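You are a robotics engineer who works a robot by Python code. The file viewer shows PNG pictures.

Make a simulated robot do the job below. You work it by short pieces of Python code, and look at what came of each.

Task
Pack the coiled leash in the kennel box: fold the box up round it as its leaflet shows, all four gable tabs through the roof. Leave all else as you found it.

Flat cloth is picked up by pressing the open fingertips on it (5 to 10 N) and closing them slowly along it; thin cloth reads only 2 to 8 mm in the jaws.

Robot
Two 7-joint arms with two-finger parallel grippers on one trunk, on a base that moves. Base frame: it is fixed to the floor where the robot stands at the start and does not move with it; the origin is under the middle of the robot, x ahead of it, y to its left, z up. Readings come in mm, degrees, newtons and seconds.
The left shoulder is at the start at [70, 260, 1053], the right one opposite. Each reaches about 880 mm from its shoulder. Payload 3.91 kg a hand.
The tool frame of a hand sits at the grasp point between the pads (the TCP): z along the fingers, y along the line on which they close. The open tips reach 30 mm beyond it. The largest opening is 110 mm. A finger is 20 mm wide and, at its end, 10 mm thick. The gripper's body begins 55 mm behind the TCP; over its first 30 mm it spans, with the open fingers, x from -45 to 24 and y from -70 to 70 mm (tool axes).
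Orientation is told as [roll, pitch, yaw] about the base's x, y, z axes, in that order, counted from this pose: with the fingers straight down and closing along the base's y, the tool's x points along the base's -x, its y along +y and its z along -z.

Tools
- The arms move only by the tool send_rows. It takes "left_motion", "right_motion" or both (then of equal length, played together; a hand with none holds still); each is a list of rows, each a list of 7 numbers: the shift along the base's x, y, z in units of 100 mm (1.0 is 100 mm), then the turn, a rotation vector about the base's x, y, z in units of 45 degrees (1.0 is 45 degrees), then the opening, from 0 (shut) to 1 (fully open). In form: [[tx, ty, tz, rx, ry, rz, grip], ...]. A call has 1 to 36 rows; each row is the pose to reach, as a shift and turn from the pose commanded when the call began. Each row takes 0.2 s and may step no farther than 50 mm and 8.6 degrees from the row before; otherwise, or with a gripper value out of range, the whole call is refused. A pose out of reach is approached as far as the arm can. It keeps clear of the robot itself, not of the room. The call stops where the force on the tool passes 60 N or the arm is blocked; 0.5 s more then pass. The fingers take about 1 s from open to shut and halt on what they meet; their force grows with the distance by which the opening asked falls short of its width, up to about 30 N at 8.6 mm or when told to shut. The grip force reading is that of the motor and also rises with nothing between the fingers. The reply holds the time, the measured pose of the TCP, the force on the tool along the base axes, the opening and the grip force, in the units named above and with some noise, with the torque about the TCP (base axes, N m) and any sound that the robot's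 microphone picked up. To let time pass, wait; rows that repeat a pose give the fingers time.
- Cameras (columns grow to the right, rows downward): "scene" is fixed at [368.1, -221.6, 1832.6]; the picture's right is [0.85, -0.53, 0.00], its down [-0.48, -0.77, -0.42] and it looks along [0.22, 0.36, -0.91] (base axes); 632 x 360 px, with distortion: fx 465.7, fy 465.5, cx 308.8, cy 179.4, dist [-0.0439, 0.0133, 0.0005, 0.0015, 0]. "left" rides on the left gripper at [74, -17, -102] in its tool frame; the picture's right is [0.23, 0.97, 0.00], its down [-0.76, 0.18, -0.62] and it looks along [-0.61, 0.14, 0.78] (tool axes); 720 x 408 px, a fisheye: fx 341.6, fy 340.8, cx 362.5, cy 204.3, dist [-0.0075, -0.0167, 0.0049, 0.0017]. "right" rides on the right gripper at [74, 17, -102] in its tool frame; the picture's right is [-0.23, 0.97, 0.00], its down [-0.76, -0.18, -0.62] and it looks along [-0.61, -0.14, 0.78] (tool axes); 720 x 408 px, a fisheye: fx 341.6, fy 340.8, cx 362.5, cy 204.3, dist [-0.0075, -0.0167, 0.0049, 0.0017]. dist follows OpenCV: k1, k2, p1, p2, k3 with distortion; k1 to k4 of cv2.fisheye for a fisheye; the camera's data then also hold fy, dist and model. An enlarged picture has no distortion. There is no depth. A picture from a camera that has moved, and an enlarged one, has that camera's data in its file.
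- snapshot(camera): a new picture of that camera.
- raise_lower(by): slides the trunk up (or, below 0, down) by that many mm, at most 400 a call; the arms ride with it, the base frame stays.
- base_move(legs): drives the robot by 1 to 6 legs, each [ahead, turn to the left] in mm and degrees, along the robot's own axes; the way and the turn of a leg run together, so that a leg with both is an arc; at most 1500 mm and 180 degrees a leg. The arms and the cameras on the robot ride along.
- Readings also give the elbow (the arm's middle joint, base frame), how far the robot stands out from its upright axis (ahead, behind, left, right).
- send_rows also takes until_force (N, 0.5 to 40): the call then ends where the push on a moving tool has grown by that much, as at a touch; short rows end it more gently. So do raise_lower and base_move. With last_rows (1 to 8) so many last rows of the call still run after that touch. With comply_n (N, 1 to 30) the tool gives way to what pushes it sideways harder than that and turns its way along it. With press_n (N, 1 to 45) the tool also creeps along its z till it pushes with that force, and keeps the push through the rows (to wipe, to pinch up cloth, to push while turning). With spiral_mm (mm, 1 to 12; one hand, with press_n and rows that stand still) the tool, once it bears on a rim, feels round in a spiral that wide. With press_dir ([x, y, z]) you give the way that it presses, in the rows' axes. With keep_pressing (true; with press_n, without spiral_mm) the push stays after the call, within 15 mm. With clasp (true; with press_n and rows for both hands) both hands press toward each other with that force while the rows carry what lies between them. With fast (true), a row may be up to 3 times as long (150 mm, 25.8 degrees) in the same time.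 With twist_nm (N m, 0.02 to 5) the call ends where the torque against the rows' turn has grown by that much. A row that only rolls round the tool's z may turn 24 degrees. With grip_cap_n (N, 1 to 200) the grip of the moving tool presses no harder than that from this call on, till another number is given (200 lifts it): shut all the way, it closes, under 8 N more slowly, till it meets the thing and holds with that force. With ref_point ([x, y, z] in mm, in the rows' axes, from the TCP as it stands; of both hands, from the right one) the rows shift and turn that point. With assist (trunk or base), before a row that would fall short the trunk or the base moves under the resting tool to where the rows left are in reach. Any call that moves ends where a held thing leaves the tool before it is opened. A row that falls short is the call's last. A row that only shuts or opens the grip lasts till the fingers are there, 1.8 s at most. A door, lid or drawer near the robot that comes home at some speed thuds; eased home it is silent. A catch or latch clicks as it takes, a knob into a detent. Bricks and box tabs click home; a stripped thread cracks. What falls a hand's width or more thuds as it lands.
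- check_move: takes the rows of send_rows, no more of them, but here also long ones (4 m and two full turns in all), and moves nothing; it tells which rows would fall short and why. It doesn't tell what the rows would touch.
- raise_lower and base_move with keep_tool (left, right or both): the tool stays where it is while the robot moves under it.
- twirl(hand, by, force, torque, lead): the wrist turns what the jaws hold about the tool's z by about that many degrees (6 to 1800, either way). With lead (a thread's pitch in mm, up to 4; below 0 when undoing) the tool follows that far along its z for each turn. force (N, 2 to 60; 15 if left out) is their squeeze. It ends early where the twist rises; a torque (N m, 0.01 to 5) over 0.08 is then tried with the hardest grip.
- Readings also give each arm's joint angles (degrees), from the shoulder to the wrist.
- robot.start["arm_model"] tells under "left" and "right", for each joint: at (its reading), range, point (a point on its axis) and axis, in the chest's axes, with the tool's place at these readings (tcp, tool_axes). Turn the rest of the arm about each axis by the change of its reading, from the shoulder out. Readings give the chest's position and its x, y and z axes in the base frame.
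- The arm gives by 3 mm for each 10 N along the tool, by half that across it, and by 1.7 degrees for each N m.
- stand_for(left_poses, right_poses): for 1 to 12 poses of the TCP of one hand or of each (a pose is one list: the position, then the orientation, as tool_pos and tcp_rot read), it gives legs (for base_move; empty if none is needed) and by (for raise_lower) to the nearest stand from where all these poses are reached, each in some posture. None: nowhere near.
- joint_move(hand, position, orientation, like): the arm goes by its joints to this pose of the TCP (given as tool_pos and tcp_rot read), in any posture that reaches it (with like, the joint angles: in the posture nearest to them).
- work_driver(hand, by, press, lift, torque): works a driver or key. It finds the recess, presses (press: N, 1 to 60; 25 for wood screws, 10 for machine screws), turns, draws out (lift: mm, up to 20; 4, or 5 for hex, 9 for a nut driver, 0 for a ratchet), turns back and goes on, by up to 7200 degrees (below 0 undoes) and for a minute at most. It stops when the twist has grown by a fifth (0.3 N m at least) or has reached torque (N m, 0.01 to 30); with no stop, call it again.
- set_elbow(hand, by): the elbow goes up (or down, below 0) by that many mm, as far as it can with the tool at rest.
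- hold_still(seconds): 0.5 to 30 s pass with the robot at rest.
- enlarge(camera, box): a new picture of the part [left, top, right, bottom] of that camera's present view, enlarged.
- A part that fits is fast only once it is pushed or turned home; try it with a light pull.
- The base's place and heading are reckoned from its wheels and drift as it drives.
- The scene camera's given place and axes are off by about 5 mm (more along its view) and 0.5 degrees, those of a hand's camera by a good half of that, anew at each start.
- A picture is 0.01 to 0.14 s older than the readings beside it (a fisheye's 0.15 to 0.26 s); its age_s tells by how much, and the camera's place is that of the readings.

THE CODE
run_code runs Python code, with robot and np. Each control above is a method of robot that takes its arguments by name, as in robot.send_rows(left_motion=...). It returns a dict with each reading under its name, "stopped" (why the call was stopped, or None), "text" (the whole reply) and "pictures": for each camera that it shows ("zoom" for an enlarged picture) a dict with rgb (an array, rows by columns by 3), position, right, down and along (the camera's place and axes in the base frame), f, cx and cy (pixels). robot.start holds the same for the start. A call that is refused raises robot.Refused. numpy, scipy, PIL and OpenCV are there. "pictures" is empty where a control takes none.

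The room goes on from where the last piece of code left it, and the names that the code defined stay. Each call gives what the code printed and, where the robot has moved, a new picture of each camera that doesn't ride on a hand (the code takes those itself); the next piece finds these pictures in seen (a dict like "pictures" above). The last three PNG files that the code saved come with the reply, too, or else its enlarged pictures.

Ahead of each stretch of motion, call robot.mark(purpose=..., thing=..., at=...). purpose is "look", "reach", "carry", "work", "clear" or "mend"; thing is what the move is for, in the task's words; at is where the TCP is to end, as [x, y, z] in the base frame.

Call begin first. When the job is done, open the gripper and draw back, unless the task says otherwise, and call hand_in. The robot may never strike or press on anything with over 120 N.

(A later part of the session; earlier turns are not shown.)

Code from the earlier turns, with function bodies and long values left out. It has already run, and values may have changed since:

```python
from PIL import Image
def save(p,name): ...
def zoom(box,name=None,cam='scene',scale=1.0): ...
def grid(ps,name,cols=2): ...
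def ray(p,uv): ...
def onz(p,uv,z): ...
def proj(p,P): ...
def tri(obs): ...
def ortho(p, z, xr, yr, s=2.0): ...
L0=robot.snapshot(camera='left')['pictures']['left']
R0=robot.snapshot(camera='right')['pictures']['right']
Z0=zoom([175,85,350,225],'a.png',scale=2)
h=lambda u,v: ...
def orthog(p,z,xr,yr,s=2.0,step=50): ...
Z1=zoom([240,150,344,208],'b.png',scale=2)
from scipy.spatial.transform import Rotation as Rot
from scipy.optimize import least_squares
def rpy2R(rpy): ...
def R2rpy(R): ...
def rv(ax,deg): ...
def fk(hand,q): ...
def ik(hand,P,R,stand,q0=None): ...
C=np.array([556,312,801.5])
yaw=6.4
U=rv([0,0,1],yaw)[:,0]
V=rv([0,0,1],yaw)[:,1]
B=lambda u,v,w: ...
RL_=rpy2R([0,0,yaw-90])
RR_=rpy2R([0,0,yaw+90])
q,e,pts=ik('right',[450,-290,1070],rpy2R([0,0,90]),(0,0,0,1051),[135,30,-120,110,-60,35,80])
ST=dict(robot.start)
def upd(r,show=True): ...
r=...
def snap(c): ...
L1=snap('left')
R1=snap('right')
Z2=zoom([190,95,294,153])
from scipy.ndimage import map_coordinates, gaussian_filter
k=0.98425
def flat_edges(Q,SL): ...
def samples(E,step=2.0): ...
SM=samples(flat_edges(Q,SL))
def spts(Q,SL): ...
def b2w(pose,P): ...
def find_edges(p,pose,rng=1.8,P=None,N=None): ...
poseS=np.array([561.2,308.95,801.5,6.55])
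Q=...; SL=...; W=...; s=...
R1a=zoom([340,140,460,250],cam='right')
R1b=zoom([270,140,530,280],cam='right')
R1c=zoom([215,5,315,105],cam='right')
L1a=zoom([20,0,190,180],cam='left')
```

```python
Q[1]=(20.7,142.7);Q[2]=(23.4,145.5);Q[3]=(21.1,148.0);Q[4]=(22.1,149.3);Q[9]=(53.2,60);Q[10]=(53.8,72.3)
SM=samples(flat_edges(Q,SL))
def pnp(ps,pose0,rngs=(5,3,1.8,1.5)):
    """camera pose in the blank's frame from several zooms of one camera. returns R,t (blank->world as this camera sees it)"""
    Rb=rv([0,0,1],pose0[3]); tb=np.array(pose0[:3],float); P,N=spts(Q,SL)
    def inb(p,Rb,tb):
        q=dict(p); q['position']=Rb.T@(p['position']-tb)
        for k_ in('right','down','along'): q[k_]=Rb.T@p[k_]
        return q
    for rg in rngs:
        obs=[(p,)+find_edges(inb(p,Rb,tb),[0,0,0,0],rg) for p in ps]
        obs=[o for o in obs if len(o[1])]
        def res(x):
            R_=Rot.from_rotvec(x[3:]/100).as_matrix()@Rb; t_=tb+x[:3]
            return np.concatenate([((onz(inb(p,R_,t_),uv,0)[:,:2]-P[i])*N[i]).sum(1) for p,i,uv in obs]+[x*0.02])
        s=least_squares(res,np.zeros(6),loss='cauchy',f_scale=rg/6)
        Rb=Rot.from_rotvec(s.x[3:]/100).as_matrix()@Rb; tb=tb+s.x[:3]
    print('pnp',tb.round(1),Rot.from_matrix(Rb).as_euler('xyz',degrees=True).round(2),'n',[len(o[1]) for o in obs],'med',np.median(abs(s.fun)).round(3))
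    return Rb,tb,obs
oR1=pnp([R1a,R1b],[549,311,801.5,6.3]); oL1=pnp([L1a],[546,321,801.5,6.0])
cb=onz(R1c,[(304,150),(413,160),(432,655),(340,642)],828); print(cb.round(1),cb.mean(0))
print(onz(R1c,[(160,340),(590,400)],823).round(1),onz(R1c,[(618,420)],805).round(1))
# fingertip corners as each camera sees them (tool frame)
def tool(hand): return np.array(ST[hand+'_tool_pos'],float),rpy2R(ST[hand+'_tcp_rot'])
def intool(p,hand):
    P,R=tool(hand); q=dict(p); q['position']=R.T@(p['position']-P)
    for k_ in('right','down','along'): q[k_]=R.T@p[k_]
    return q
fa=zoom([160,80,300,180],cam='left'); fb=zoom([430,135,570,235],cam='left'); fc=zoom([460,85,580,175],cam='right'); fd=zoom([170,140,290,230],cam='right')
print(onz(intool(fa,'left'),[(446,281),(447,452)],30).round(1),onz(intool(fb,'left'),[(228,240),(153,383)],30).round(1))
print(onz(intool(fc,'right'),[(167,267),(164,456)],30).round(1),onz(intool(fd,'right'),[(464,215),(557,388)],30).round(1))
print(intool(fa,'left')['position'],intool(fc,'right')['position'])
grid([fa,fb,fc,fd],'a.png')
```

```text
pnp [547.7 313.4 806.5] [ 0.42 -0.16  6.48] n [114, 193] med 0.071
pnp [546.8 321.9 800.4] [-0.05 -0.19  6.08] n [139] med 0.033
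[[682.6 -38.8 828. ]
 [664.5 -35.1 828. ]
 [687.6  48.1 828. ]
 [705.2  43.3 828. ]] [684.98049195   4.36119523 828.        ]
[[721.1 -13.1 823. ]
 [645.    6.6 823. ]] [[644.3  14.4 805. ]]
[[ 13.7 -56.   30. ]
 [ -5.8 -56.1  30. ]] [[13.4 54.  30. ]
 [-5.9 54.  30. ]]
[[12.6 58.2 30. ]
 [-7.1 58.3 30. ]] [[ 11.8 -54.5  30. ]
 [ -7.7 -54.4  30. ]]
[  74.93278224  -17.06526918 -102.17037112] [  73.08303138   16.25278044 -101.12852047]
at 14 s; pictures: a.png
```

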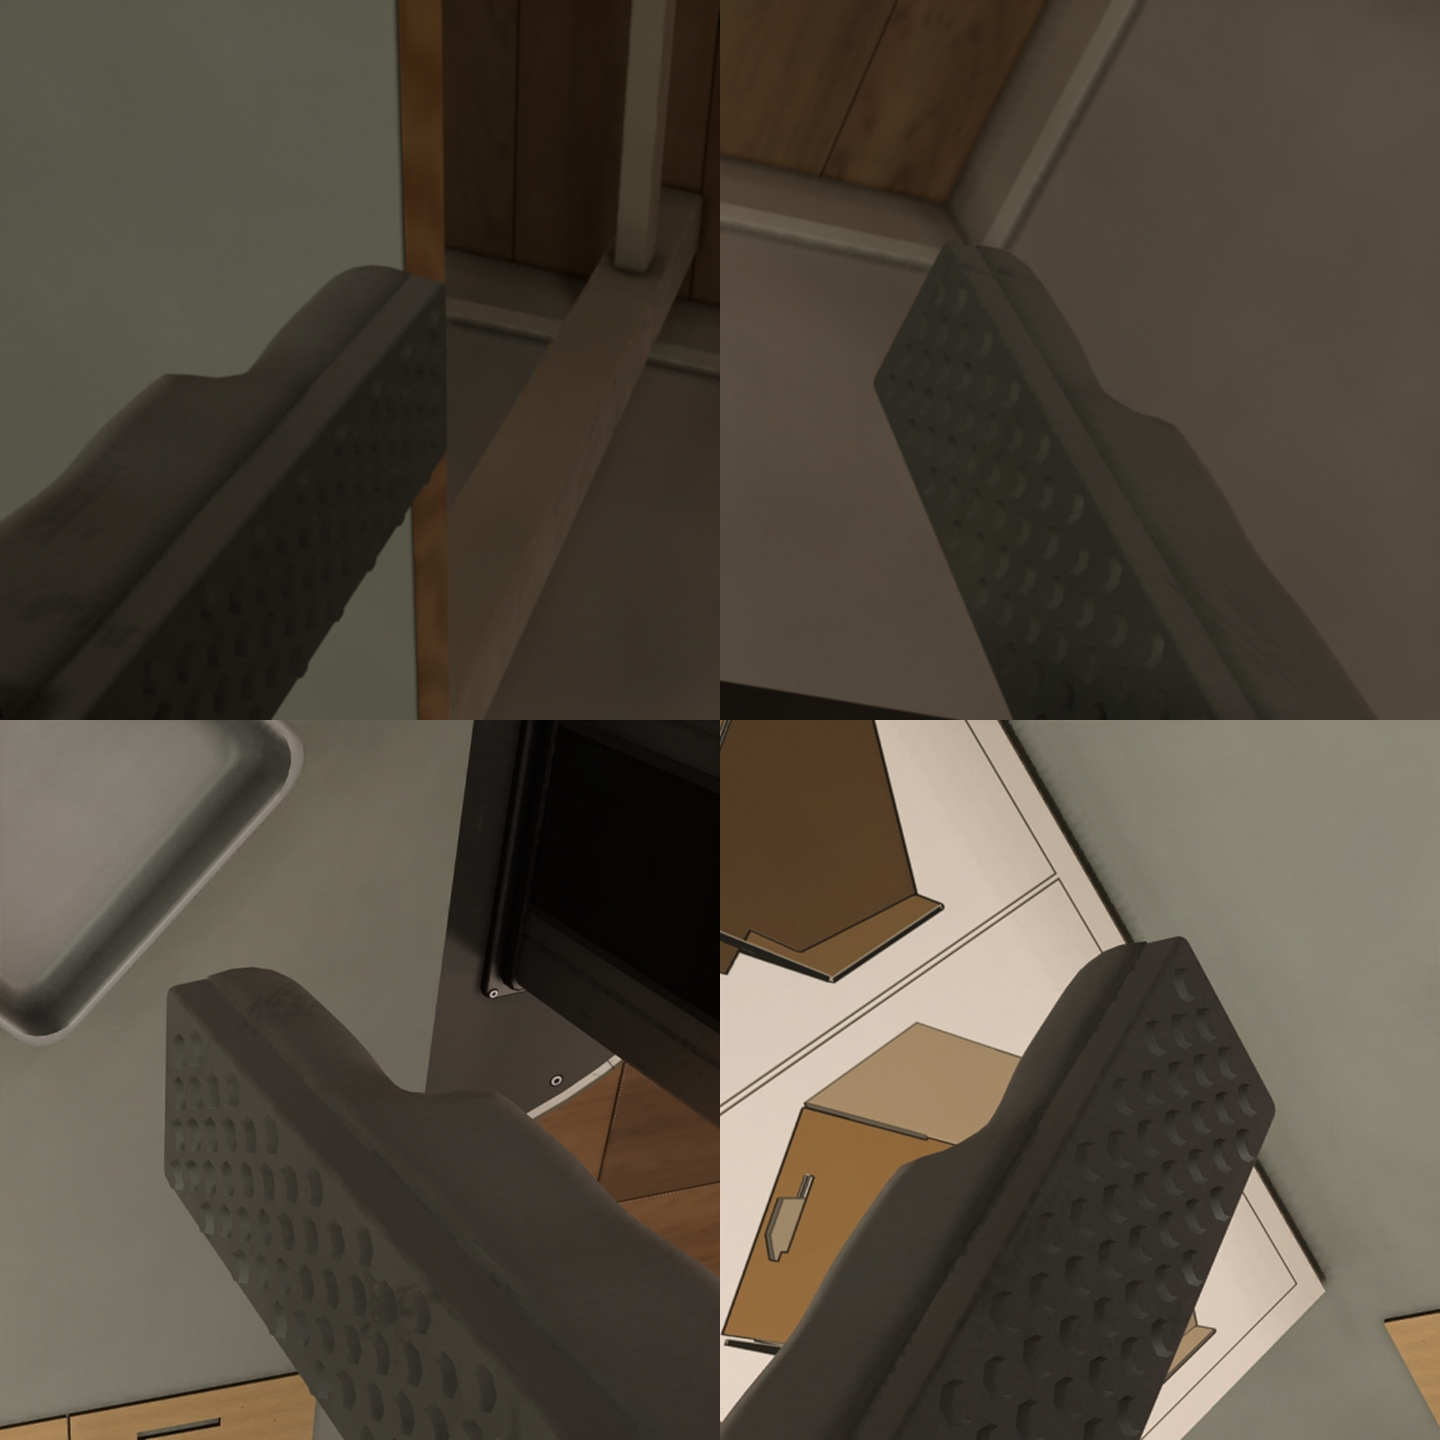

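```python
from scipy.spatial.transform import Slerp
GRIP={'left':1.0,'right':1.0}
def rows_from(hand,poses):
    P0,R0=tool(hand)
    return [[*((np.array(P)-P0)/100),*(Rot.from_matrix(R@R0.T).as_rotvec(degrees=True)/45),float(np.clip(g,0,1))] for P,R,g in poses]
def path(hand,wps,n=None,mm=30,deg=7,smooth=True):
    """wps: list of (P,R,grip); returns n poses, eased"""
    P0,R0=tool(hand); W=[(P0,R0,GRIP[hand])]
    for P,R,g in wps: W.append((np.array(P,float),W[-1][1] if R is None else R,W[-1][2] if g is None else g))
    c=[max(np.linalg.norm(b[0]-a[0])/mm,np.degrees(Rot.from_matrix(b[1]@a[1].T).magnitude())/deg,1e-3) for a,b in zip(W,W[1:])]
    T=np.r_[0,np.cumsum(c)]; need=int(np.ceil(T[-1]))+(1 if smooth else 0)
    n=max(n or 0,need); w=np.ones(n)
    if smooth and n>2: w[0]=w[-1]=0.5
    ts=np.minimum(np.cumsum(w)/w.sum()*T[-1],T[-1]); sl=Slerp(T,Rot.from_matrix([x[1] for x in W]))
    return [(np.array([np.interp(t,T,[x[0][i] for x in W]) for i in range(3)]),sl(t).as_matrix(),np.interp(t,T,[x[2] for x in W])) for t in ts]
def brief(r):
    print('t',r['clock'],'stopped:',r['stopped'])
    for hd in('left','right'): print(' ',hd,r[hd+'_tool_pos'],r[hd+'_tcp_rot'],'F',r[hd+'_ft_force'],'T',r[hd+'_torque'],'w',r[hd+'_gripper_width'],'gf',r[hd+'_gripper_force'])
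    for ln in r['text'].split('\n'):
        if ln.split(':')[0] not in robot.start: print('  >',ln)
def play(left=None,right=None,show=True,**kw):
    a={}
    if left: a['left_motion']=rows_from('left',left); GRIP['left']=left[-1][2]
    if right: a['right_motion']=rows_from('right',right); GRIP['right']=right[-1][2]
    r=upd(robot.send_rows(**a,**kw),False)
    if show: brief(r)
    return r
def go(left=None,right=None,mm=30,deg=7,hold=0,n=None,**kw):
    n=max([len(path(hd,w,n,mm,deg)) for hd,w in(('left',left),('right',right)) if w])
    f=lambda hd,w:(lambda p:p+[p[-1]]*hold)(path(hd,w,n,mm,deg)) if w else None
    return play(f('left',left),f('right',right),**kw)
def setbox(x,y,z,yw):
    global C,yaw,U,V,RL_,RR_
    C=np.array([x,y,z],float); yaw=yw; U=rv([0,0,1],yaw)[:,0]; V=rv([0,0,1],yaw)[:,1]; RL_=rpy2R([0,0,yaw-90]); RR_=rpy2R([0,0,yaw+90])
setbox(550,321,801.5,6.3)
FT={'left':[(intool(fa,'left'),[(446,281),(447,452)],-55),(intool(fb,'left'),[(228,240),(153,383)],55)],'right':[(intool(fc,'right'),[(167,267),(164,456)],55),(intool(fd,'right'),[(464,215),(557,388)],-55)]}
VIEWS=[('right',oR1),('left',oL1)]
robot.mark(purpose='reach',thing='coiled leash',at=[687,10,838])
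r=go(left=[(B(0,165,115),RL_,95/110)],right=[([665,10,960],RR_,None),([686,10,890],RR_,None)])
L2=snap('left');R2=snap('right'); grid([L2,R2],'a.png',1)
```

```text
t 17.5 stopped: None
  left [531.9, 485.6, 915.8] [0.3, 0.1, -83.4] F [0.7, -0.1, -0.6] T [0.0, 0.01, -0.02] w 94.7 gf 0.1
  right [685.4, 9.4, 887.7] [0.1, -0.1, 96.5] F [-0.6, 0.2, -0.3] T [-0.01, -0.02, 0.01] w 109.9 gf 0.0
  > left joints allow a turn about the tool's z of: [260.0, -80.0]
  > right joints allow a turn about the tool's z of: [110.0, -230.0]
at 18 s; pictures: scene, a.png
```

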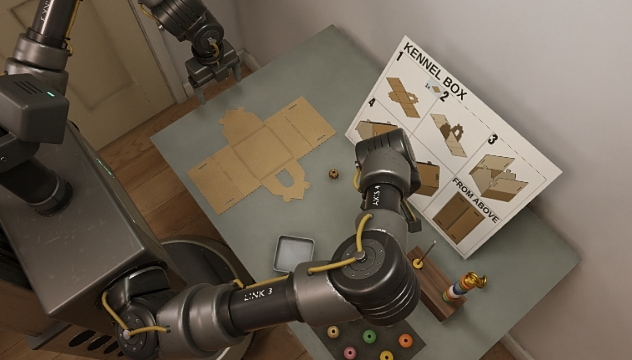

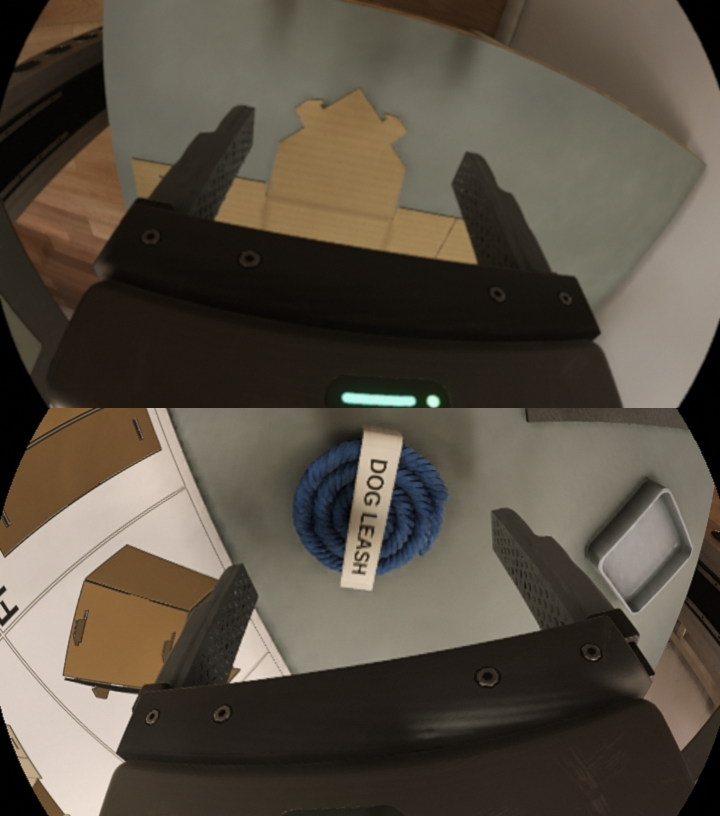

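```python
L2a=zoom([255,75,425,235],cam='left'); L2b=zoom([120,70,480,270],cam='left'); R2a=zoom([275,5,465,195],cam='right')
oL2=pnp([L2a,L2b],[548.5,325.5,801,6.2]); VIEWS.append(('left',oL2))
def camM(p): return np.array([p['right'],p['down'],p['along']]).T
def corr(p,x):
    M=camM(p); q=dict(p); q['position']=p['position']+M@x[:3]; M2=M@Rot.from_rotvec(x[3:6],degrees=True).as_matrix()
    q['right'],q['down'],q['along']=M2.T; return q
CAL={'left':np.zeros(6),'right':np.zeros(6)}; SC=1.0
def bundle(ztab=None):
    global SC
    P,N=spts(Q,SL); nv=len(VIEWS)
    def res(x):
        cal={'left':x[:6],'right':x[6:12]}; pose=x[12:16]; sc=1+x[16]/100; out=[x[:12]/np.tile([3,3,3,.3,.3,.3],2),[x[16]/0.6]]
        if ztab: out.append([(pose[2]-ztab)/0.2])
        Pw=b2w(pose,P*sc); Nw=b2w([0,0,0,pose[3]],N)
        for k_,(hd,o) in enumerate(VIEWS):
            e=x[17+6*k_:23+6*k_]; out.append(e/[.3,.3,.3,.06,.06,.06])
            for p,i,uv in o[2]:
                d=((onz(corr(p,cal[hd]+e),uv,pose[2])-Pw[i])*Nw[i]).sum(1); out.append(np.arcsinh(d/0.25)*0.5)
        for hd in FT:
            for p,uv,y in FT[hd]: out.append(((onz(corr(p,cal[hd]),uv,30)[:,:2]-[[9.75,y],[-9.75,y]])/0.2).ravel())
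        return np.concatenate(out)
    x0=np.r_[CAL['left'],CAL['right'],C,yaw,0,np.zeros(6*nv)]
    s=least_squares(res,x0,max_nfev=80); x=s.x
    CAL['left']=x[:6];CAL['right']=x[6:12];SC=1+x[16]/100
    print(x[:12].round(2),x[12:17].round(2),x[17:].reshape(-1,6).round(2),s.cost); return x[12:16]
CAL['left'][:3]=camM(FT['left'][0][0]).T@[-3.8,1,0]; CAL['right'][:3]=camM(FT['right'][0][0]).T@[-4.1,-2.2,3.1]
pose=bundle(); setbox(*pose)
cc=lambda p,hd:corr(p,CAL[hd])
grid([R2a,orthog(cc(R2a,'right'),826,(630,750),(-50,70),6,20),L2a,L2b],'a.png')
```

```text
pnp [546.7 322.1 804.2] [-0.64 -0.13  6.17] n [110, 115] med 0.064
[ 0.1   4.89  2.43  0.7   0.03 -0.03 -1.35  2.16  5.13  0.22 -0.02  0.23] [5.4929e+02 3.1928e+02 8.0004e+02 6.3000e+00 7.4000e-01] [[ 0.19  0.07 -0.14  0.01  0.03 -0.02]
 [-0.67 -0.28 -0.51  0.03 -0.11 -0.  ]
 [ 0.73 -0.71 -0.08  0.12  0.12 -0.01]] 54.507617827490094
at 18 s; pictures: a.png
```

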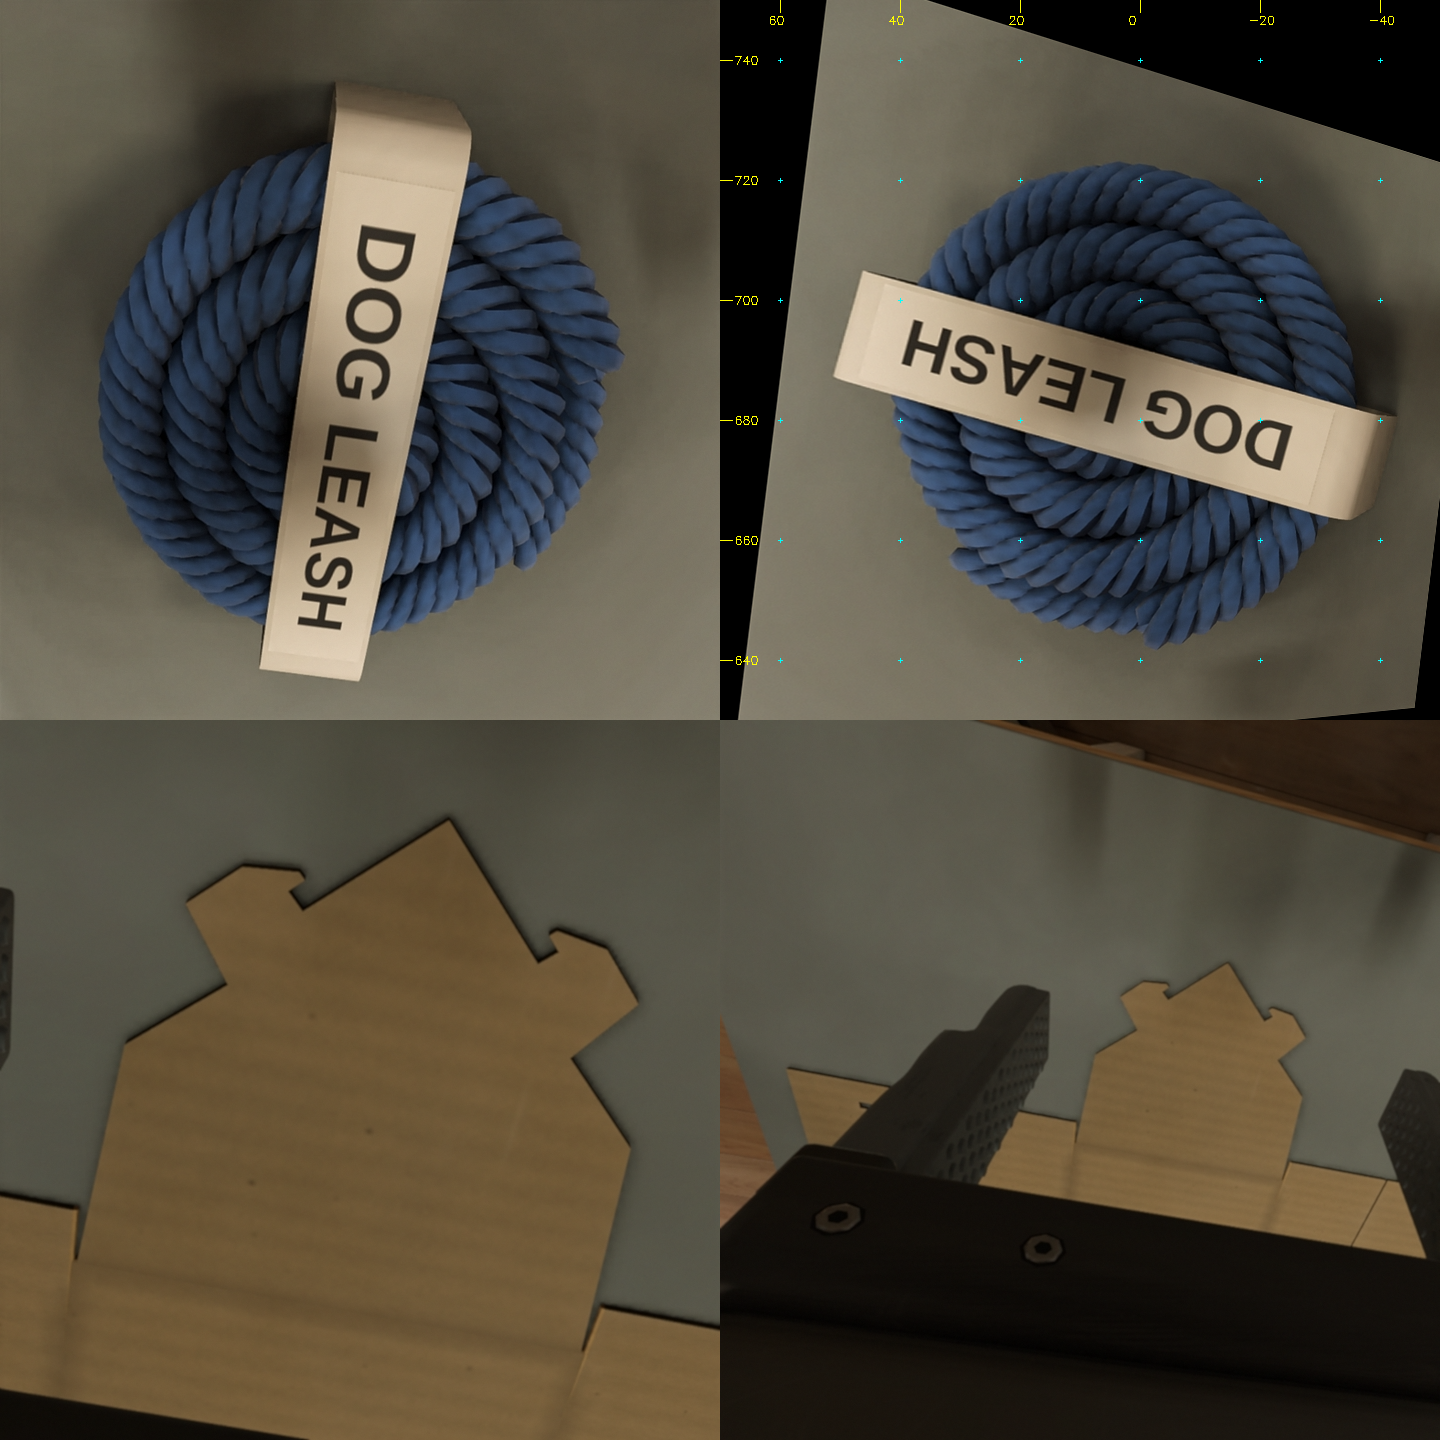

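```python
print(tri([(cc(R1c,'right'),(432,655)),(cc(R2a,'right'),(359,681))]),tri([(cc(R1c,'right'),(340,642)),(cc(R2a,'right'),(260,668))]))
r=go(right=[([684,6,838],RR_,100/110)],mm=25)
P,R=tool('right'); r=play(right=[(P,R,0.0)],grip_cap_n=14)
if 65<r['right_gripper_width']<92:
    robot.mark(purpose='carry',thing='coiled leash',at=list(B(0,0,39)))
    r=go(right=[([682,10,878],RR_,None),([660,62,892],RR_,None),(B(15,-45,88),RR_,None),(B(0,0,52),RR_,None)],hold=3)
L3=snap('left');R3=snap('right'); grid([L3,R3],'a.png',1)
```

```text
(array([687.34688784,  49.70475593, 828.63135233]), [0.3289042054399622, 0.3289042054398594]) (array([704.70186446,  44.87314203, 828.48592872]), [0.3911982822606494, 0.3911982822606476])
t 18.5 stopped: None
  left [532.1, 486.0, 915.9] [0.2, 0.2, -83.3] F [0.5, -0.3, -0.7] T [0.03, -0.02, 0.01] w 94.7 gf 0.1
  right [685.7, 5.0, 840.3] [0.2, 0.0, 95.9] F [0.1, 0.3, -1.3] T [0.0, 0.02, 0.05] w 100.1 gf 0.1
  > right joints allow a turn about the tool's z of: [110.0, -230.0]
t 19.8 stopped: None
  left [532.0, 485.9, 915.9] [0.2, 0.2, -83.3] F [-0.6, 0.4, -0.1] T [0.01, -0.03, 0.01] w 94.7 gf 0.0
  right [685.2, 5.3, 840.6] [-0.1, 0.3, 96.1] F [0.2, 0.6, 0.2] T [-0.02, -0.01, -0.02] w 87.1 gf 14.2
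  > left_mean force: [0.09, -0.3, 0.04]
  > right_mean force: [0.08, -0.29, 0.15]
  > right joints allow a turn about the tool's z of: [110.0, -230.0]
t 23.3 stopped: None
  left [532.1, 486.0, 915.7] [0.2, 0.2, -83.3] F [-0.2, -0.1, 0.4] T [0.0, 0.02, -0.01] w 94.7 gf 0.0
  right [548.7, 317.7, 852.2] [-0.2, -0.4, 96.4] F [-0.1, -0.6, -1.1] T [-0.02, 0.0, -0.02] w 87.1 gf 14.0
  > left_mean force: [0.16, -0.13, 0.11]
  > right_mean force: [-0.17, -0.02, -0.55]
  > right joints allow a turn about the tool's z of: [70.0, -280.0]
at 23 s; pictures: scene, a.png
```

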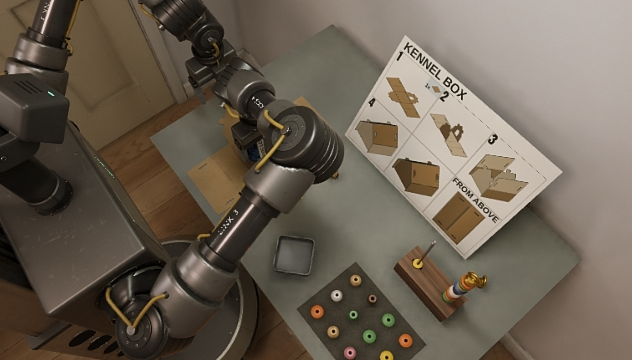

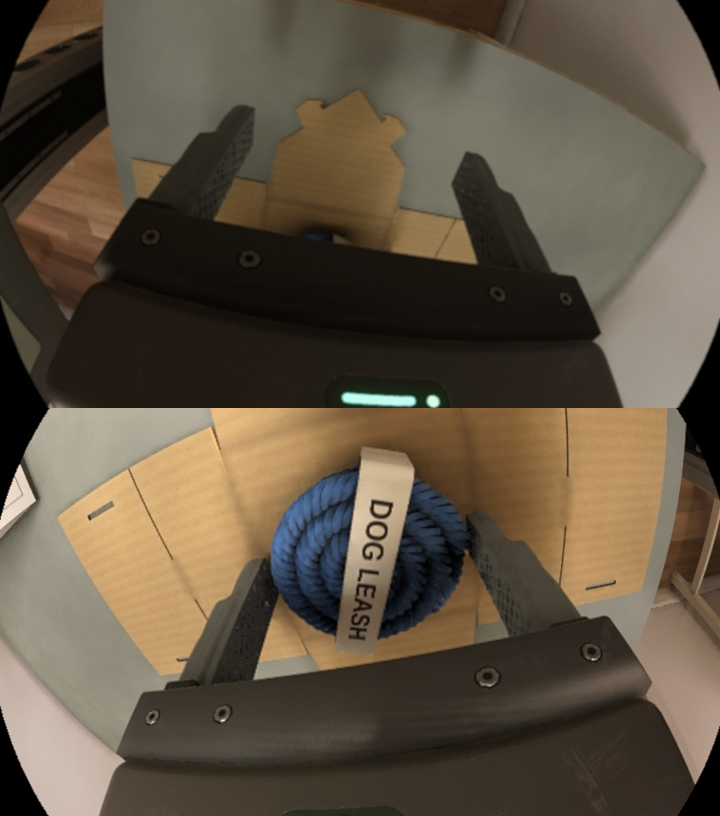

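```python
rr=robot.snapshot(camera='right'); print(rr['text'])
for hd,p in(('left',L3),('right',R3)):
    q=intool(p,hd); print(q['position'].round(2),camM(q).T.round(4))
ST_=ST; ST=dict(robot.start)
for hd,p in(('left',L0),('right',R0)):
    q=intool(p,hd); print(q['position'].round(2),camM(q).T.round(4))
ST=ST_
for hd in FT: print(camM(FT[hd][0][0]).T.round(4))
R3a=zoom([40,0,280,280],cam='right'); R3b=zoom([460,0,690,230],cam='right'); R3c=zoom([250,30,500,280],cam='right')
oR3=pnp([R3a,R3b,R3c],[547.5,315.5,803.5,6.4])
grid([orthog(cc(R3,'right'),800.5,(350,750),(200,440),3),orthog(cc(R3c,'right'),838,(490,610),(260,380),6,20)],'a.png')
```

```text
taken
[  72.13  -18.29 -103.41] [[ 2.238e-01  9.746e-01 -1.000e-04]
 [-7.612e-01  1.748e-01 -6.246e-01]
 [-6.087e-01  1.397e-01  7.811e-01]]
[  71.55   16.6  -102.66] [[-2.278e-01  9.737e-01 -9.000e-04]
 [-7.616e-01 -1.788e-01 -6.229e-01]
 [-6.066e-01 -1.413e-01  7.823e-01]]
[  75.73  -17.47 -102.7 ] [[ 2.224e-01  9.750e-01  7.000e-04]
 [-7.622e-01  1.743e-01 -6.234e-01]
 [-6.080e-01  1.380e-01  7.819e-01]]
[  75.28   16.3  -103.37] [[-2.259e-01  9.742e-01 -5.000e-04]
 [-7.607e-01 -1.767e-01 -6.244e-01]
 [-6.085e-01 -1.406e-01  7.810e-01]]
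[[ 0.2281  0.9736 -0.0034]
 [-0.7618  0.1764 -0.6233]
 [-0.6063  0.1448  0.7819]]
[[-2.267e-01  9.739e-01 -3.000e-04]
 [-7.609e-01 -1.774e-01 -6.241e-01]
 [-6.079e-01 -1.413e-01  7.813e-01]]
pnp [547.6 315.7 805.1] [ 0.07 -0.12  6.38] n [140, 131, 26] med 0.098
at 23 s; pictures: a.png
```

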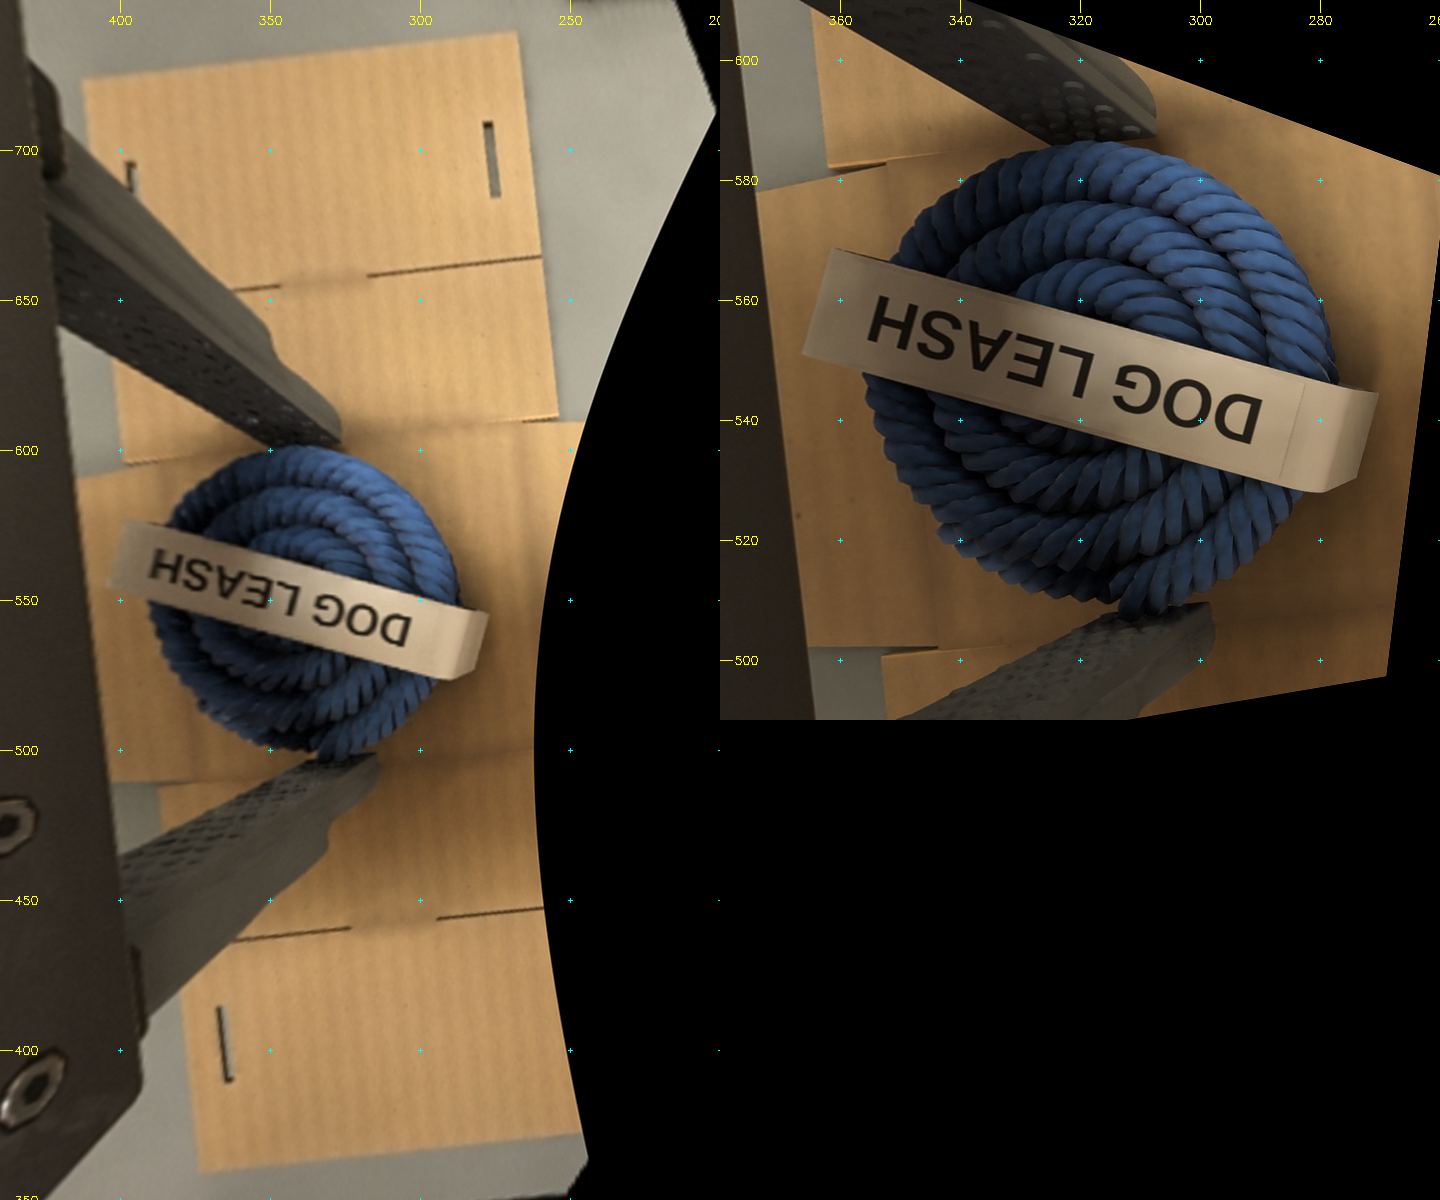

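```python
VIEWS.append(('right',oR3)); pose=bundle()
CIT={hd:corr(FT[hd][0][0],CAL[hd]) for hd in FT}
def meas(hand): return np.array(ST[hand+'_tool_pos'],float),rpy2R(ST[hand+'_tcp_rot'])
def fix(p,hd):
    P,R=meas(hd); q=dict(p); q['position']=P+R@CIT[hd]['position']
    for k_ in('right','down','along'): q[k_]=R@CIT[hd][k_]
    return q
CMD={hd:meas(hd) for hd in('left','right')}
def tool(hand): return CMD[hand]
def play(left=None,right=None,show=True,**kw):
    a={}
    if left: a['left_motion']=rows_from('left',left)
    if right: a['right_motion']=rows_from('right',right)
    r=upd(robot.send_rows(**a,**kw),False)
    for hd,w in(('left',left),('right',right)):
        if w:
            GRIP[hd]=w[-1][2]
            CMD[hd]=meas(hd) if (r['stopped'] or 'press_n' in kw or 'comply_n' in kw or np.linalg.norm(meas(hd)[0]-w[-1][0])>5) else (np.array(w[-1][0],float),w[-1][1])
    if show: brief(r)
    return r
oR=pnp([fix(p,'right') for p in(R3a,R3b,R3c)],pose); oL=pnp([fix(p,'left') for p in(L2a,L2b)],pose)
setbox(*oR[1],6.33)
robot.mark(purpose='carry',thing='coiled leash',at=list(B(0,0,41)))
r=go(right=[(B(0,0,37),RR_,None)],mm=3,until_force=2.5)
```

```text
[ 0.22  4.77  2.18  0.64 -0.   -0.04 -1.37  1.8   5.14  0.09 -0.    0.21] [5.4923e+02 3.1978e+02 8.0086e+02 6.2900e+00 6.6000e-01] [[ 0.23  0.25  0.06  0.    0.03  0.03]
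 [-0.64 -0.21 -0.5   0.02 -0.1  -0.01]
 [ 0.84 -0.71 -0.35  0.12  0.13 -0.  ]
 [ 0.03 -0.52 -0.16  0.04  0.01 -0.06]] 71.75687069050767
pnp [549.8 318.7 800.6] [ 0.08 -0.02  6.29] n [140, 131, 26] med 0.098
pnp [550.8 323.7 800.9] [ 0.12 -0.09  6.54] n [110, 115] med 0.065
t 24.9 stopped: stopped in row 5 (right hand): the force on the tool changed by as much as was asked; the commanded pose now lies on the row's line, as far along as the tool got
  left [531.9, 486.0, 915.8] [0.2, 0.2, -83.3] F [-0.1, 0.4, 0.8] T [0.01, 0.0, 0.03] w 94.7 gf 0.0
  right [549.7, 321.2, 842.4] [0.2, 0.1, 96.3] F [-0.6, -0.8, 0.3] T [-0.04, -0.05, -0.02] w 87.1 gf 14.1
  > right joints allow a turn about the tool's z of: [70.0, -270.0]
  > stopped in row 5 (right hand): the force on the tool changed by as much as was asked; the commanded pose now lies on the row's line, as far along as the tool got
at 25 s; pictures: scene
```

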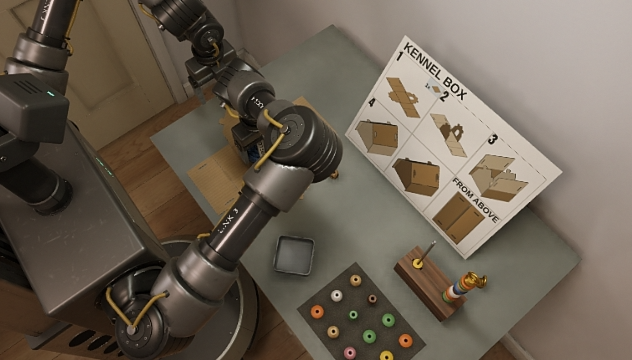

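```python
robot.mark(purpose='reach',thing='kennel box: floor (to hold) and back gable',at=list(B(0,-42,32)))
P,R=tool('right'); play(right=[(P,R,101/110)],show=False)
dL=np.array([1.0,4.0,0.2])
RH=rv(U,20)@RR_
r=go(right=[(B(0,-42,37),RH,None)],left=[(B(0,140.5,35)+dL,RL_,90/110)],mm=25)
P,R=tool('right'); r=play(right=[(P,R,GRIP['right'])]*3,press_n=8,press_dir=[0,0,-1],keep_pressing=True)
L4=snap('left'); L4a=zoom([230,50,500,270],cam='left'); L4b=zoom([100,30,620,280],cam='left')
oL4=pnp([fix(L4a,'left'),fix(L4b,'left')],[550.8,323,800.9,6.4]); print(intool(L4,'left')['position'])
grid([L4a,L4b],'a.png')
```

```text
t 26.9 stopped: None
  left [534.5, 459.8, 836.3] [0.1, 0.2, -83.9] F [1.1, 0.6, -0.4] T [0.0, 0.02, 0.01] w 89.0 gf 0.0
  right [555.8, 277.8, 837.5] [-0.2, -20.0, 96.4] F [0.4, -0.4, 0.1] T [-0.02, 0.01, 0.01] w 101.5 gf 0.1
  > left joints allow a turn about the tool's z of: [270.0, -70.0]
  > right joints allow a turn about the tool's z of: [70.0, -280.0]
t 27.8 stopped: None
  left [534.8, 460.1, 836.7] [0.2, 0.2, -83.9] F [-0.7, -0.8, 0.0] T [0.0, -0.01, -0.01] w 89.0 gf 0.1
  right [554.2, 277.5, 833.6] [-0.1, -20.1, 96.4] F [-0.3, -1.5, 11.0] T [-0.05, 0.03, 0.0] w 101.3 gf 0.0
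  > left_mean force: [0.32, -0.04, -0.12]
  > right_mean force: [0.43, -0.4, 2.93]
  > right_still pressing with: 8
  > right joints allow a turn about the tool's z of: [70.0, -280.0]
pnp [549.7 321.1 800.4] [ 0.34 -0.15  6.22] n [54, 81] med 0.054
[  71.68335677  -19.7662148  -103.25133651]
at 28 s; pictures: scene, a.png
```

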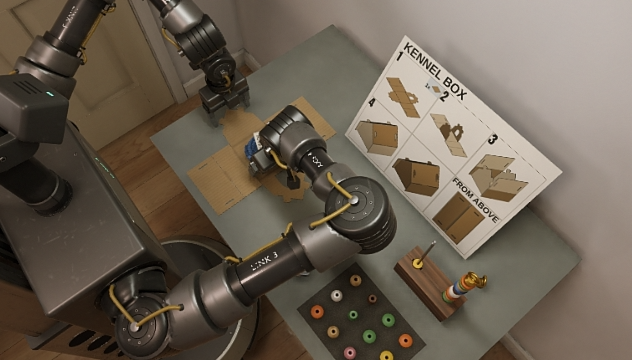

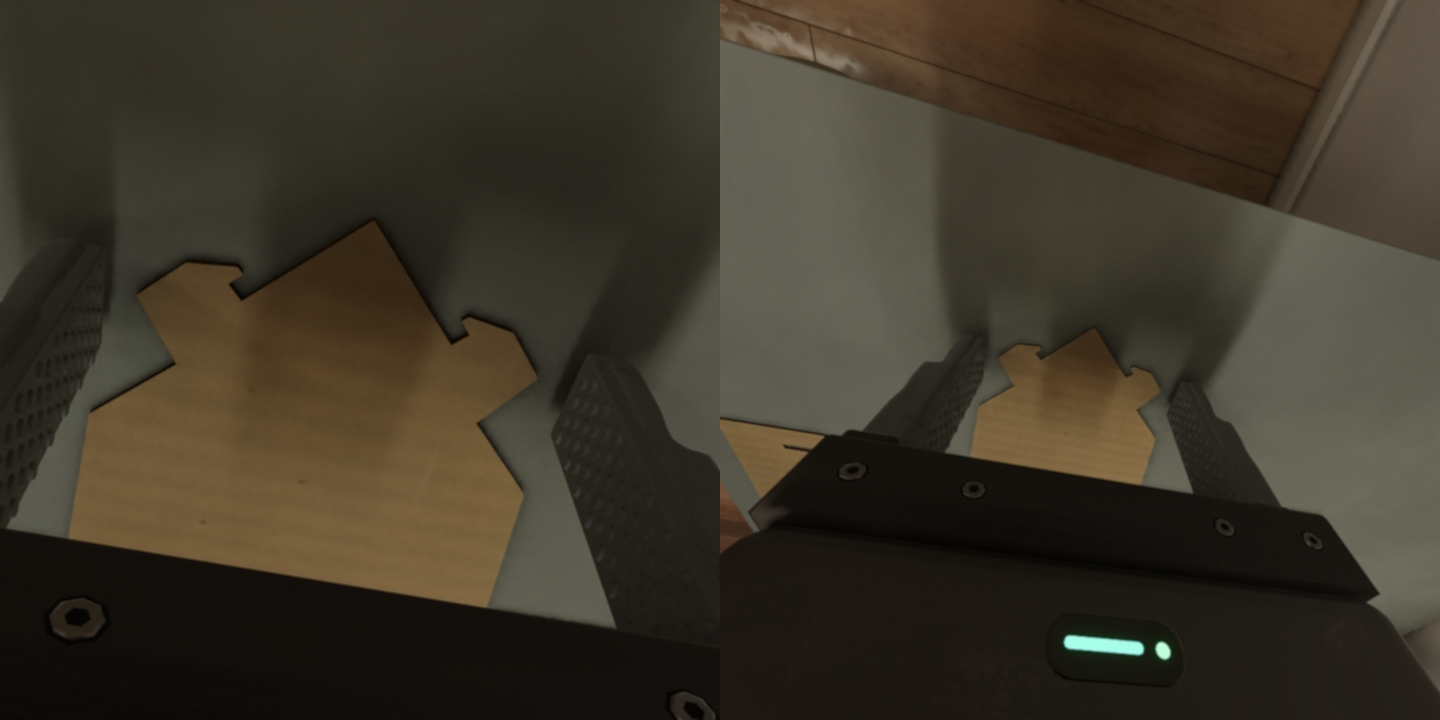

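```python
P,R=tool('left'); r=play(left=[(P,R,GRIP['left'])]*3,press_n=4,press_dir=[0,0,-1])
P,R=tool('left'); r=play(left=[(P,R,0.0)],grip_cap_n=9)
L5a=zoom([230,50,500,270],'a.png',cam='left')
```

```text
t 28.8 stopped: None
  left [533.5, 460.0, 832.2] [0.2, 0.2, -83.9] F [-0.8, 0.8, -0.4] T [-0.03, 0.02, 0.01] w 89.0 gf 0.0
  right [554.2, 277.6, 833.6] [-0.1, -19.9, 96.4] F [0.1, -0.9, 7.3] T [-0.05, 0.02, -0.01] w 101.3 gf 0.2
  > left_mean force: [-0.26, -0.08, 0.0]
  > right_mean force: [0.09, -1.6, 8.85]
  > right_still pressing with: 8
  > left joints allow a turn about the tool's z of: [270.0, -70.0]
t 34.5 stopped: None
  left [534.0, 459.6, 832.3] [0.2, 0.2, -83.9] F [-1.0, -0.2, -0.2] T [-0.01, 0.01, -0.01] w 0.0 gf 7.7
  right [554.2, 277.6, 833.6] [-0.1, -20.0, 96.5] F [-0.1, -1.3, 7.9] T [-0.03, -0.01, 0.0] w 101.3 gf 0.1
  > left_mean force: [0.04, 0.01, 0.09]
  > right_mean force: [-0.05, -0.97, 7.7]
  > right_still pressing with: 8
  > left joints allow a turn about the tool's z of: [270.0, -70.0]
at 35 s; pictures: scene, a.png
```

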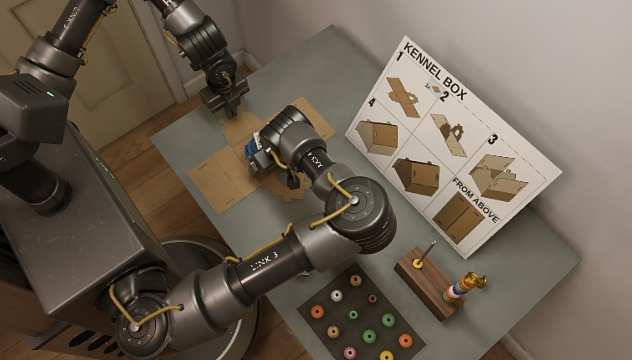

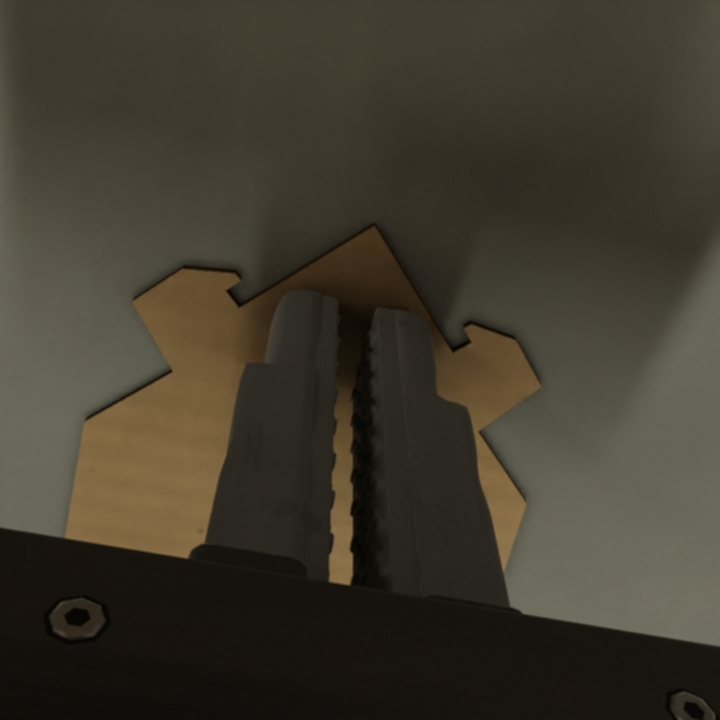

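```python
L5b=zoom([230,50,500,270],cam='left')
q=dict(L5b); q.update({k_:CIT['left'][k_] for k_ in('position','right','down','along')})
print(onz(q,[(338,297),(376,307),(131,300),(541,386)],30).round(1))
robot.mark(purpose='mend',thing='kennel box: back gable',at=[534,460,829])
P,R=tool('left'); r=play(left=[(P,R,88/110)],grip_cap_n=200)
P,R=tool('left'); r=go(left=[(P-[0,0,6],RL_,None)],mm=1,until_force=3)
L5a=zoom([230,50,500,270],cam='left'); grid([L5b,L5a],'a.png')
```

```text
[[ 10.   -3.9  30. ]
 [  9.6   3.3  30. ]
 [  0.9 -40.1  30. ]
 [  0.8  38.6  30. ]]
t 36.0 stopped: None
  left [533.8, 460.3, 832.3] [0.1, -0.1, -83.9] F [0.4, -0.3, 0.3] T [0.0, -0.01, 0.01] w 88.2 gf 0.0
  right [554.2, 277.6, 833.6] [-0.1, -19.9, 96.4] F [-0.3, -0.9, 7.9] T [-0.03, 0.01, -0.03] w 101.3 gf 0.0
  > left_mean force: [-0.05, -0.13, 0.25]
  > right_mean force: [0.11, -0.95, 7.52]
  > right_still pressing with: 8
  > left joints allow a turn about the tool's z of: [270.0, -70.0]
t 37.4 stopped: stopped in row 5 (left hand): the force on the tool changed by as much as was asked; the commanded pose now lies on the row's line, as far along as the tool got
  left [534.1, 459.4, 829.2] [0.1, -0.1, -83.9] F [-0.6, -0.1, -0.2] T [0.02, -0.03, 0.0] w 88.2 gf 0.1
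  right [554.2, 277.6, 833.6] [-0.1, -19.9, 96.4] F [0.7, -0.7, 7.3] T [-0.02, 0.05, 0.01] w 101.3 gf 0.0
  > right_still pressing with: 8
  > left joints allow a turn about the tool's z of: [270.0, -70.0]
  > stopped in row 5 (left hand): the force on the tool changed by as much as was asked; the commanded pose now lies on the row's line, as far along as the tool got
at 37 s; pictures: scene, a.png
```

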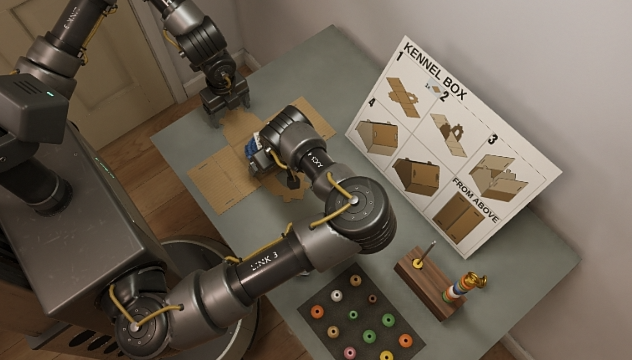

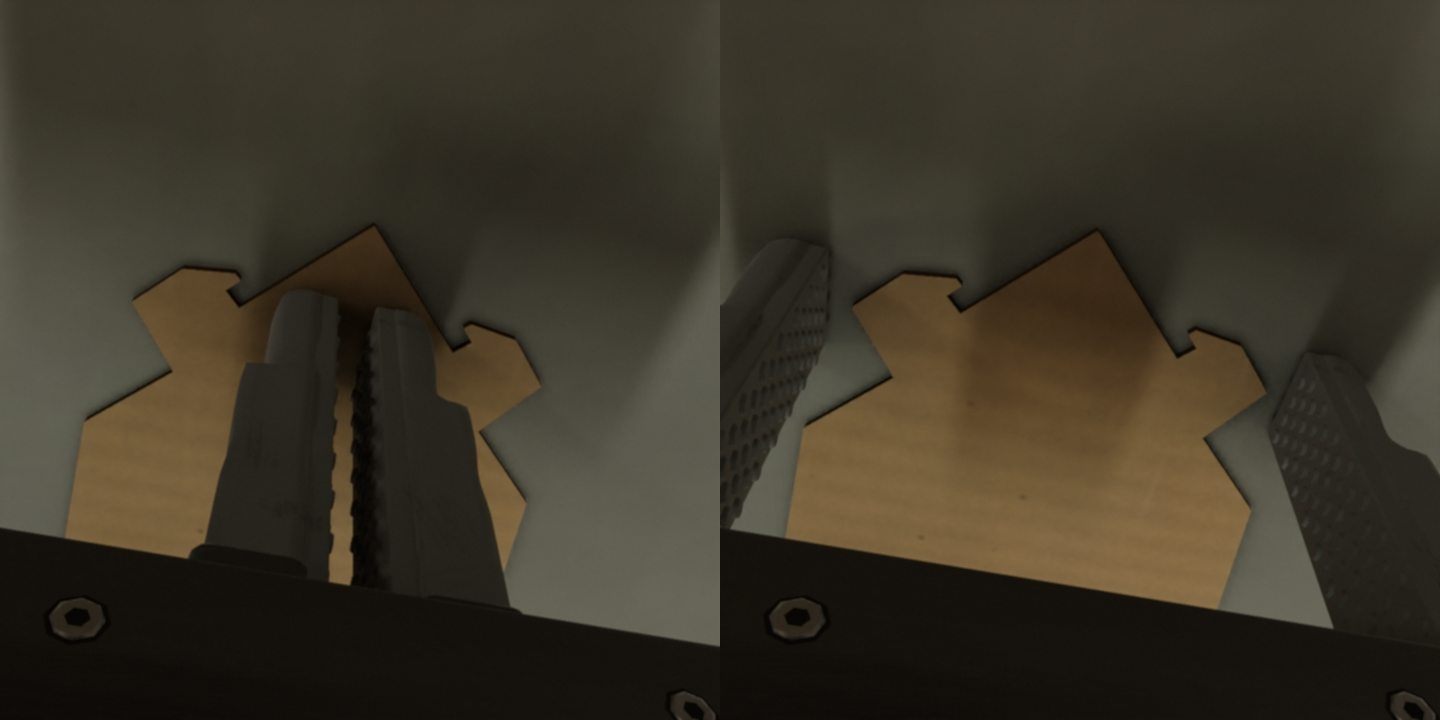

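```python
def tcam(p,hd):
    q=dict(p); q.update({k_:CIT[hd][k_] for k_ in('position','right','down','along')}); return q
print(onz(tcam(L5a,'left'),[(110,247),(588,351),(131,306),(547,392)],30).round(1))
robot.mark(purpose='reach',thing='kennel box: back gable',at=[534,460,829])
P,R=tool('left'); P=P-[0,0,0.9]; r=play(left=[(P,R,88/110),(P,R,72/110)],grip_cap_n=10)
L5a=zoom([230,50,500,270],'a.png',cam='left')
```

```text
[[ 10.  -44.2  30. ]
 [ 10.   44.4  30. ]
 [ -0.3 -40.   30. ]
 [ -0.2  40.3  30. ]]
t 38.8 stopped: None
  left [534.7, 460.5, 830.7] [0.0, -0.2, -83.7] F [0.0, 0.6, 2.6] T [-0.01, -0.03, -0.08] w 79.2 gf 8.2
  right [554.1, 277.7, 833.6] [0.0, -20.0, 96.5] F [-0.5, -0.4, 8.3] T [-0.02, -0.02, 0.05] w 101.3 gf 0.0
  > right_still pressing with: 8
  > left joints allow a turn about the tool's z of: [270.0, -70.0]
at 39 s; pictures: scene, a.png
```

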